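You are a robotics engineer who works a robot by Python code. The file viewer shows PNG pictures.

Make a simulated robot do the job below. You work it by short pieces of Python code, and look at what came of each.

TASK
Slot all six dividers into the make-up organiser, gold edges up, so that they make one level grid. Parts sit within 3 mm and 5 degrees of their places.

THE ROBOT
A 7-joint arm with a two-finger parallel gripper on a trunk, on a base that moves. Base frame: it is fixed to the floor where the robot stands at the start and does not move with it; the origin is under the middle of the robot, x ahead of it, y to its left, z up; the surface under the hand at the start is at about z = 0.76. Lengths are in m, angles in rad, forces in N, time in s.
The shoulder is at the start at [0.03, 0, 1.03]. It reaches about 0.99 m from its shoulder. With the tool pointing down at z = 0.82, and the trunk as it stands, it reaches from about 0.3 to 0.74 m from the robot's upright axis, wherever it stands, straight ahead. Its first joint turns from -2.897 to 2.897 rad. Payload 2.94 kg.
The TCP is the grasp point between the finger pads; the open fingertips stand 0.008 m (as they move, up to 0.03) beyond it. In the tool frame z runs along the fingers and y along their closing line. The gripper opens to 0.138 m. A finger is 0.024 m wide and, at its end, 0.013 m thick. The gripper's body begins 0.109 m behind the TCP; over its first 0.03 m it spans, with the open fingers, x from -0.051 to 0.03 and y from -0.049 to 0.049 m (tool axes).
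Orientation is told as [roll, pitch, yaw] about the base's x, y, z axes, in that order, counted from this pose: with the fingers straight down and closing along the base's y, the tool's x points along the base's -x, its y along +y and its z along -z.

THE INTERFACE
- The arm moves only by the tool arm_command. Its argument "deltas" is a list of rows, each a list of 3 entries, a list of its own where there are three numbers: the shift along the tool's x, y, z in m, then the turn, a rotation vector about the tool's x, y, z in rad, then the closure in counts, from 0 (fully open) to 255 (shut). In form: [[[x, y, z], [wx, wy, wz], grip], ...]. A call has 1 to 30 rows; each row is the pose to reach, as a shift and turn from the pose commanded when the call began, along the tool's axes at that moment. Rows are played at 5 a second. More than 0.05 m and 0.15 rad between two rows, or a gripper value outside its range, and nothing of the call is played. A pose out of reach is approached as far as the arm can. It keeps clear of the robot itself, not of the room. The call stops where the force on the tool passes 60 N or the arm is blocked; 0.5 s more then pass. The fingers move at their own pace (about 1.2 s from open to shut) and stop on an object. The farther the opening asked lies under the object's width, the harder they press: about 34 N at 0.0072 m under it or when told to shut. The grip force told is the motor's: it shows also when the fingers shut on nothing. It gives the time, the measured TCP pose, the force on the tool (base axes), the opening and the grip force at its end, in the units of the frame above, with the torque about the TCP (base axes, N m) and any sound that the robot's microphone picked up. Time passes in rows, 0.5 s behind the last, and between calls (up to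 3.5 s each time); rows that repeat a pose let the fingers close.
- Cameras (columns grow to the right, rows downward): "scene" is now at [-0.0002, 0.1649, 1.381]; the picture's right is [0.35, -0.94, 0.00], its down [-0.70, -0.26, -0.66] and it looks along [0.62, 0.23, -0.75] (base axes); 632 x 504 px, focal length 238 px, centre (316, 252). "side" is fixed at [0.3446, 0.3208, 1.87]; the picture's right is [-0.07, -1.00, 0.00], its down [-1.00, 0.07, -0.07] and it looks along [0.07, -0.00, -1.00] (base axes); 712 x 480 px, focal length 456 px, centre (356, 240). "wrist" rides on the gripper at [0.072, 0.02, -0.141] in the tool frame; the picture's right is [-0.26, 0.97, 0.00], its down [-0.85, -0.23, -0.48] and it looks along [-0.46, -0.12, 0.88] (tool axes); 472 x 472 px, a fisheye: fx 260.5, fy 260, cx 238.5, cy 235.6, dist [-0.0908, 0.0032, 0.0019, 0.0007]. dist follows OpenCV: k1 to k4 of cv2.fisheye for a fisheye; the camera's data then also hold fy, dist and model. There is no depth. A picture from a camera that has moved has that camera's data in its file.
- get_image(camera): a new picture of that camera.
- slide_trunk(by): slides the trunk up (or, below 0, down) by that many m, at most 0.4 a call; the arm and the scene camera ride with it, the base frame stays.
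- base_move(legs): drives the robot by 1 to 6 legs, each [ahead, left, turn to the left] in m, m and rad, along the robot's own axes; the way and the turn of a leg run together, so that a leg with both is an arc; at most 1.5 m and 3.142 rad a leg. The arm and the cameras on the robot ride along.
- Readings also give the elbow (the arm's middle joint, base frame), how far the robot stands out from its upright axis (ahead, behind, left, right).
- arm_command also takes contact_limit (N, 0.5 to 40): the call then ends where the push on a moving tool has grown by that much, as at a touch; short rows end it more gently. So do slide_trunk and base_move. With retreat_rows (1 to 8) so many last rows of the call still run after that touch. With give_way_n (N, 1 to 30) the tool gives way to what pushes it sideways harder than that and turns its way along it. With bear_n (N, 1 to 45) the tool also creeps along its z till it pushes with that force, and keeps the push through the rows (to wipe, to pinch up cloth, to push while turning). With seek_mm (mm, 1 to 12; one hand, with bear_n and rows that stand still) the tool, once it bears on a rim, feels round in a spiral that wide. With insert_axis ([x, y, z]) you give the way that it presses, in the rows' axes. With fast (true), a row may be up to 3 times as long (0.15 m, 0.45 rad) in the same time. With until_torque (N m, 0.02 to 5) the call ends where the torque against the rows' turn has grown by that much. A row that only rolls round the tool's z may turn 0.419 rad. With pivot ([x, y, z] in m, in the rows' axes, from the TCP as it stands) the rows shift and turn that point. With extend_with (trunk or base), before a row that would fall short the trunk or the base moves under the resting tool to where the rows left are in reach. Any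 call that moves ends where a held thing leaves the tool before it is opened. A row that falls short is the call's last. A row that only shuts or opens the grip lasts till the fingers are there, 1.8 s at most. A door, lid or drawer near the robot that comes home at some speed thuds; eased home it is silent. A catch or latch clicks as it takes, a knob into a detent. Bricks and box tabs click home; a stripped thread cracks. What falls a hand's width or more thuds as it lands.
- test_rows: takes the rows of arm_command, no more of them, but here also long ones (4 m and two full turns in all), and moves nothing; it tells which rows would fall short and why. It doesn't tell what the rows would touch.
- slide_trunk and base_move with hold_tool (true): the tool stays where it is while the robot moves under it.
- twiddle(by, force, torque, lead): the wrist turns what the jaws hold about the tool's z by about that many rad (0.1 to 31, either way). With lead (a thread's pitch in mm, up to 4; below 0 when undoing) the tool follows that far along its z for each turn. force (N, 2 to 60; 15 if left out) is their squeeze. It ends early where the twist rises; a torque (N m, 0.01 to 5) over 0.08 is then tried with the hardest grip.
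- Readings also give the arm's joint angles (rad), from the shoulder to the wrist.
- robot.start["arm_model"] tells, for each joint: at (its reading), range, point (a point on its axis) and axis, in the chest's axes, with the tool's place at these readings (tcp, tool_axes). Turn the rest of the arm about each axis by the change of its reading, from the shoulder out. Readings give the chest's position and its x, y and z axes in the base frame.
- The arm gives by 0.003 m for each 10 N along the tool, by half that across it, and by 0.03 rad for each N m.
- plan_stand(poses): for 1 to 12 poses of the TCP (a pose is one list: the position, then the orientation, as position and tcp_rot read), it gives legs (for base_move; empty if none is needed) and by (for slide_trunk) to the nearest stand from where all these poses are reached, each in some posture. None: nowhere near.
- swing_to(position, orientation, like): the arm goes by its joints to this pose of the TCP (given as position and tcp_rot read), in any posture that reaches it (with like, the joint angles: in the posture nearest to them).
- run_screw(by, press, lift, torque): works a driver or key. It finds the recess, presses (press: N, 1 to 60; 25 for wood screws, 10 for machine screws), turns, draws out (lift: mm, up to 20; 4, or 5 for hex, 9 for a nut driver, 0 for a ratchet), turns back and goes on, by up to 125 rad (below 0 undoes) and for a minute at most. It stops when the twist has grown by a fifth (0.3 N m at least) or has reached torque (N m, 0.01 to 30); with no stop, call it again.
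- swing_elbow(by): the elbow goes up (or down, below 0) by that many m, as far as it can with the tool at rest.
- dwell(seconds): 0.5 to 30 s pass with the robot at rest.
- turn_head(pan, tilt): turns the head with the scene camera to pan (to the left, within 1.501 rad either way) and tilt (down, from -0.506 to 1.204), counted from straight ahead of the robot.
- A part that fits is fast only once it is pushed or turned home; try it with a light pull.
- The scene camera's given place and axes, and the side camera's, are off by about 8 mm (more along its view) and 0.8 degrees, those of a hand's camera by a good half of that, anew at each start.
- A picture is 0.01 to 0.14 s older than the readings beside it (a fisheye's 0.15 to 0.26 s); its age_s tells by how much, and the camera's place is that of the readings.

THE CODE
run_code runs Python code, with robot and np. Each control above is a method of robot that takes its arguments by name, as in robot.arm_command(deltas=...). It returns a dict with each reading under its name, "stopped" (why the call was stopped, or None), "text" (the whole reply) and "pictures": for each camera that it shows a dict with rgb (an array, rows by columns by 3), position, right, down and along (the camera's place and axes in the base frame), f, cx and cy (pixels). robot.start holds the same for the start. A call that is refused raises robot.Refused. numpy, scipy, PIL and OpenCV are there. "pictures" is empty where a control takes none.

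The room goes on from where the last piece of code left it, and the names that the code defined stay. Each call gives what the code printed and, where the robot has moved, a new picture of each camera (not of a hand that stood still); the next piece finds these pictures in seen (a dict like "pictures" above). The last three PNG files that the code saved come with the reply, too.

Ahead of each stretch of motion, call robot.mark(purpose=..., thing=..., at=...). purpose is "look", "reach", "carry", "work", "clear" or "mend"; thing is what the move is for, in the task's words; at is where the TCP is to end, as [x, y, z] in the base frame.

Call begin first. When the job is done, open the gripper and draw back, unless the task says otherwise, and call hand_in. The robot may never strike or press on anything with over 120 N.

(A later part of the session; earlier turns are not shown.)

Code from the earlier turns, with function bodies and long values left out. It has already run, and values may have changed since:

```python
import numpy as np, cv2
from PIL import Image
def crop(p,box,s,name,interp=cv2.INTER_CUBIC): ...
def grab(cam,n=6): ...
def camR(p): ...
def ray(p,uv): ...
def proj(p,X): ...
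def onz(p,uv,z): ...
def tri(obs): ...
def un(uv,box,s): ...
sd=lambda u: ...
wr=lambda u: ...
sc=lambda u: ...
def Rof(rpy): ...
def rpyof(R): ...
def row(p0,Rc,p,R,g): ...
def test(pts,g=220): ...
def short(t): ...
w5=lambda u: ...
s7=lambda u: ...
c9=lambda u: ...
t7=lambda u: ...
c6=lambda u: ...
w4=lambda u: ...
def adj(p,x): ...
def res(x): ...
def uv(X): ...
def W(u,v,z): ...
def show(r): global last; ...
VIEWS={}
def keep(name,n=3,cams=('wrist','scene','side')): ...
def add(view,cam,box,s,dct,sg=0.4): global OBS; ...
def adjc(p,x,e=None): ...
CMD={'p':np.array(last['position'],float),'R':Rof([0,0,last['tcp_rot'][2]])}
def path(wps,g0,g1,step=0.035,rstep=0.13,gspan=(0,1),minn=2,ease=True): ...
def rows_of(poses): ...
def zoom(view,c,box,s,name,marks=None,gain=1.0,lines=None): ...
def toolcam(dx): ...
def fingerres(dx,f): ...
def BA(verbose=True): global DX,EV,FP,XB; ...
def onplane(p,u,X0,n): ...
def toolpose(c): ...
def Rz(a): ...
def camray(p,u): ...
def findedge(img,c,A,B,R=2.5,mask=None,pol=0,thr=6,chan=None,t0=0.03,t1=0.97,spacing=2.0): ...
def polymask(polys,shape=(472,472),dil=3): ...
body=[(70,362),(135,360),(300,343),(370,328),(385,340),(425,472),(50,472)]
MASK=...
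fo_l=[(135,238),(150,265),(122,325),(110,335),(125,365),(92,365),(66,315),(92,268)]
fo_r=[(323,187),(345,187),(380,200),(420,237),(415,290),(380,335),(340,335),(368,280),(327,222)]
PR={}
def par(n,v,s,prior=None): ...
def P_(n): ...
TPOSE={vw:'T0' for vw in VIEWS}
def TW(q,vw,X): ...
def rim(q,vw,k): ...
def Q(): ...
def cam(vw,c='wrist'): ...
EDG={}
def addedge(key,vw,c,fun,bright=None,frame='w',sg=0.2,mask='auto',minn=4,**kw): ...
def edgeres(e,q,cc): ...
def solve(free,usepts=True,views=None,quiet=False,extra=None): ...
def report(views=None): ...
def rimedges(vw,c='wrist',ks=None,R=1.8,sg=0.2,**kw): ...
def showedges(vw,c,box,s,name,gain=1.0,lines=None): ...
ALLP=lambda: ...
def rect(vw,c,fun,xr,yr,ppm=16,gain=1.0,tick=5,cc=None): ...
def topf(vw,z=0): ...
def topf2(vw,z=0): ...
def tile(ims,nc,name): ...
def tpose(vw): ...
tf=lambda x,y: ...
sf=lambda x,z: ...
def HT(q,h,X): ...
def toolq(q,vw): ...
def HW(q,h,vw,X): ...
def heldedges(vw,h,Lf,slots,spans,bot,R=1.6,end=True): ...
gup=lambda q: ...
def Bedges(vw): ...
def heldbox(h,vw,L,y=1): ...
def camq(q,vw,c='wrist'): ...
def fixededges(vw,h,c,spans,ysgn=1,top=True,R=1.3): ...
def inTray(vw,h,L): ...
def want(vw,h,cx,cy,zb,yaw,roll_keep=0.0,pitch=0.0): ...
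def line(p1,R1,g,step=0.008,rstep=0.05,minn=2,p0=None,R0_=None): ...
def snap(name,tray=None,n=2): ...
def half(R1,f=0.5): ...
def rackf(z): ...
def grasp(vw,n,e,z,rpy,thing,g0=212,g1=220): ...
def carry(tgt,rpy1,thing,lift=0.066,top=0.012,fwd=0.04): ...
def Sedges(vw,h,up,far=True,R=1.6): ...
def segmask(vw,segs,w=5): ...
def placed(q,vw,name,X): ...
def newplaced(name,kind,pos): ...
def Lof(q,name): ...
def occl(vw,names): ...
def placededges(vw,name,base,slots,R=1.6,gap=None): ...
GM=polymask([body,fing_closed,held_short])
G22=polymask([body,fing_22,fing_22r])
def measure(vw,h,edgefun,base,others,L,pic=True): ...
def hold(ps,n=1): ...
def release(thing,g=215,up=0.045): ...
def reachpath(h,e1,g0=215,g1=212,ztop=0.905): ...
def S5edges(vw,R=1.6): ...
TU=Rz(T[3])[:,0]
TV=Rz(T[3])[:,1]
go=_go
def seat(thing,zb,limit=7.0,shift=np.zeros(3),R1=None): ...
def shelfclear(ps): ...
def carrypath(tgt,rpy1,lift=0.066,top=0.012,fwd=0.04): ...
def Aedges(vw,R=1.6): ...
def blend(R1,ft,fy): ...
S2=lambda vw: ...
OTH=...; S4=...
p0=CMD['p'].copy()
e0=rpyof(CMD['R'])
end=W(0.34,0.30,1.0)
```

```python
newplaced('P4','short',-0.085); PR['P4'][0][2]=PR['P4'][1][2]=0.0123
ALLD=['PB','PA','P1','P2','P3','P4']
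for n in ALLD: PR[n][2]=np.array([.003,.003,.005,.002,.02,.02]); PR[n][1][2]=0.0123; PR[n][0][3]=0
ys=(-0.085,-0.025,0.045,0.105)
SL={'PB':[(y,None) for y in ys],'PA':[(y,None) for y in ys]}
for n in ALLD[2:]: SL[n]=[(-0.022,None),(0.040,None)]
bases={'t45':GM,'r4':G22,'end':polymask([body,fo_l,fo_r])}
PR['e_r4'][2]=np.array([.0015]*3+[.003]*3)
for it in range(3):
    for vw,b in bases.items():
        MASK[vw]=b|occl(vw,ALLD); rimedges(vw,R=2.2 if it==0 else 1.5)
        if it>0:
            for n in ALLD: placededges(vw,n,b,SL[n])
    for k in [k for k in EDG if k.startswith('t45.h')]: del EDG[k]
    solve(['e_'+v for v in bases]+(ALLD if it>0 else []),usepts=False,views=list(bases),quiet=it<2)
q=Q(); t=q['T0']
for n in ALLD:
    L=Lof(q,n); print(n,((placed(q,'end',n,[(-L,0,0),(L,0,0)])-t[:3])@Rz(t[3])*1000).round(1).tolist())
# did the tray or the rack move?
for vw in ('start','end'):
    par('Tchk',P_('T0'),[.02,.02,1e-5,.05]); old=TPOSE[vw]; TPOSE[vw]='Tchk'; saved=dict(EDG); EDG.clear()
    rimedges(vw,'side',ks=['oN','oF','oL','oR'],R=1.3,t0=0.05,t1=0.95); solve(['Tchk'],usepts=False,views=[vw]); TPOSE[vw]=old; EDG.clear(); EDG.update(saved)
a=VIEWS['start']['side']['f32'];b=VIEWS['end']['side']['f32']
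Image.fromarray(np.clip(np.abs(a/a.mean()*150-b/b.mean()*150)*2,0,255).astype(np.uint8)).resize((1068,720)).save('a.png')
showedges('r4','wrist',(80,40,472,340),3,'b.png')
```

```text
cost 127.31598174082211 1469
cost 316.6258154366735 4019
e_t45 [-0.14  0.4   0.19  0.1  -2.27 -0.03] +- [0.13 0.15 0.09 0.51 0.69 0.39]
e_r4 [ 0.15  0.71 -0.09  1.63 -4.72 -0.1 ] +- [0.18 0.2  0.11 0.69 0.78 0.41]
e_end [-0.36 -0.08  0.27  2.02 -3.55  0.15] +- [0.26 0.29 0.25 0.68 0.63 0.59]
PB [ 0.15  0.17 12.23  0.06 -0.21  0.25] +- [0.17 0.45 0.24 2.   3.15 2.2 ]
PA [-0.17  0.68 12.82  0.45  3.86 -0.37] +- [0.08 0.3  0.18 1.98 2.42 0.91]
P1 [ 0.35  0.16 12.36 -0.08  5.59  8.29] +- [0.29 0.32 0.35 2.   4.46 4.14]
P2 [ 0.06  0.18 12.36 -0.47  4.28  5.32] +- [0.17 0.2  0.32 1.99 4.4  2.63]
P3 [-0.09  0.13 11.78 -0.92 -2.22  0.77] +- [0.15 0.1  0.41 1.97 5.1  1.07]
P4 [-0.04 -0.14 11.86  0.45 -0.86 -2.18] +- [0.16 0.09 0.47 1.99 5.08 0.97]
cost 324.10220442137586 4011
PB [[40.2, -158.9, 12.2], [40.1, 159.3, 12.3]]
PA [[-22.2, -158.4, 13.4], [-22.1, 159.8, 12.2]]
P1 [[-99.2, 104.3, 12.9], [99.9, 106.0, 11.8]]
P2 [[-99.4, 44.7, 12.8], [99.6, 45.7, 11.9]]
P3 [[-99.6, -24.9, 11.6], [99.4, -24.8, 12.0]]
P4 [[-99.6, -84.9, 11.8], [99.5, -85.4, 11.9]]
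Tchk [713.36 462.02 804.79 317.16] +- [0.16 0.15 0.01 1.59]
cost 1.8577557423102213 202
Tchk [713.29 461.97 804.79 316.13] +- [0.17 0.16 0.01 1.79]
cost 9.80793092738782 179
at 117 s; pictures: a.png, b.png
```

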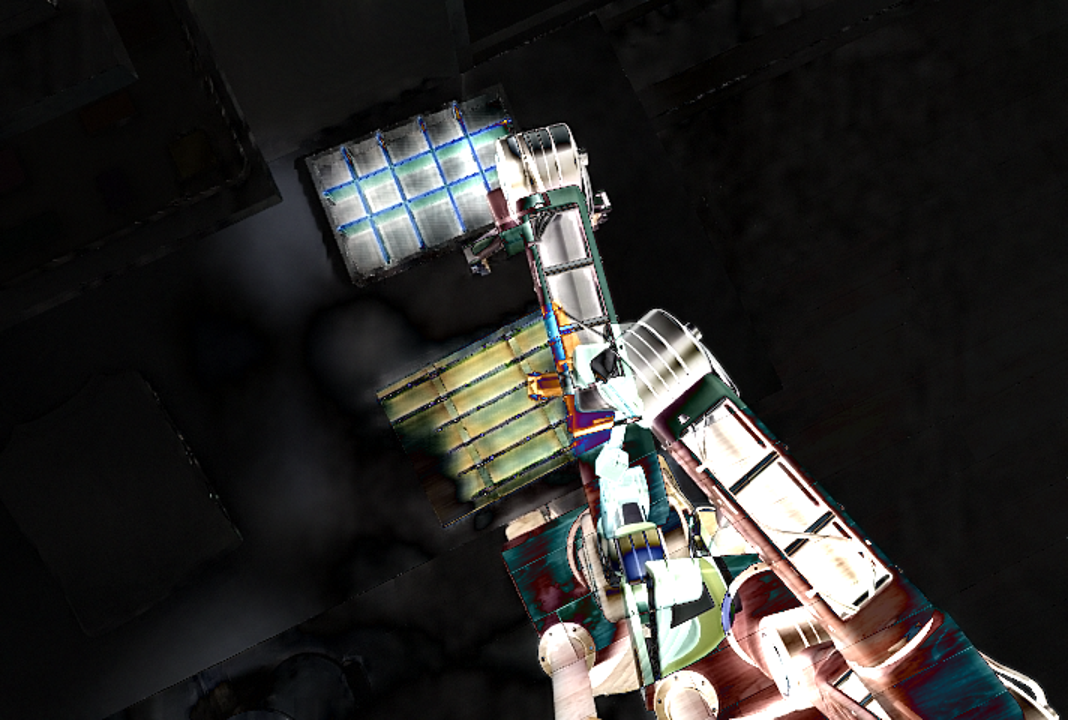

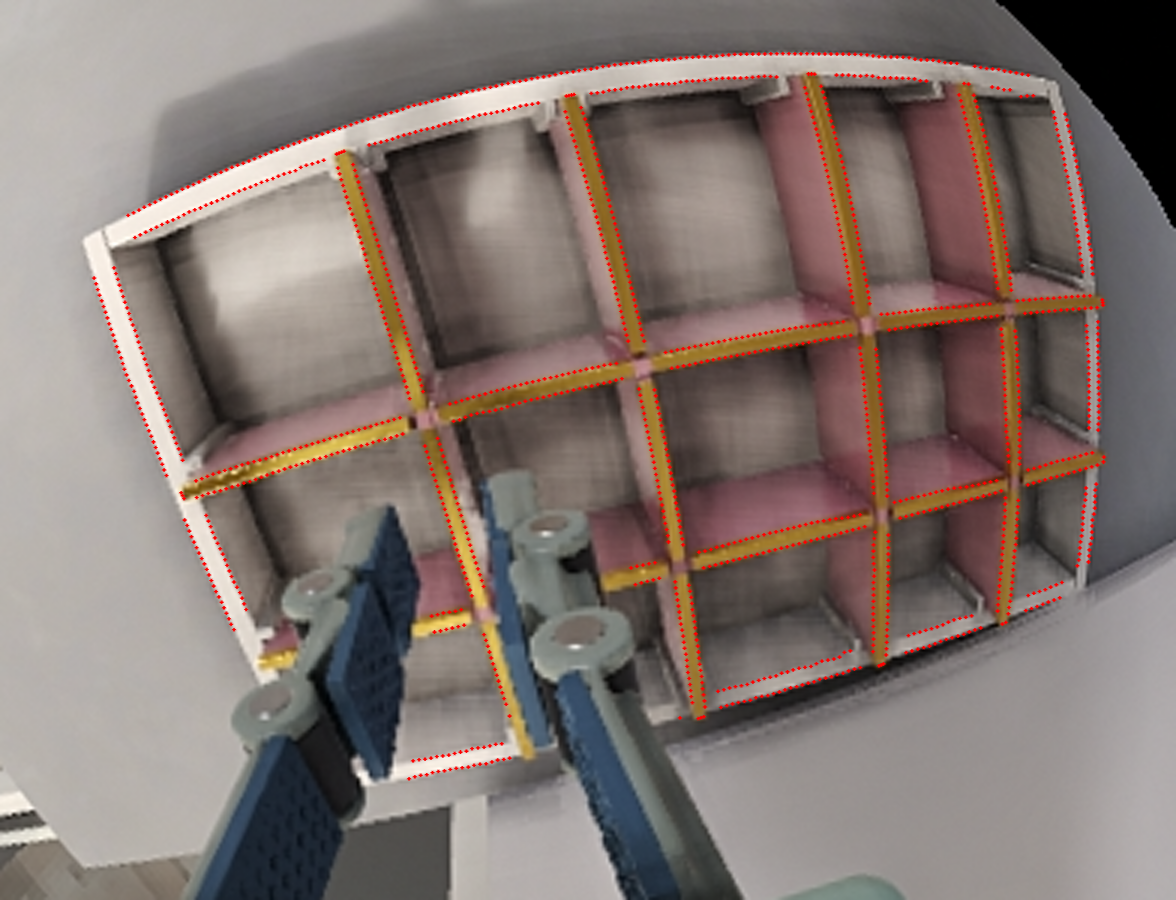

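Request:
hand_in()

```text
Handed in.
```

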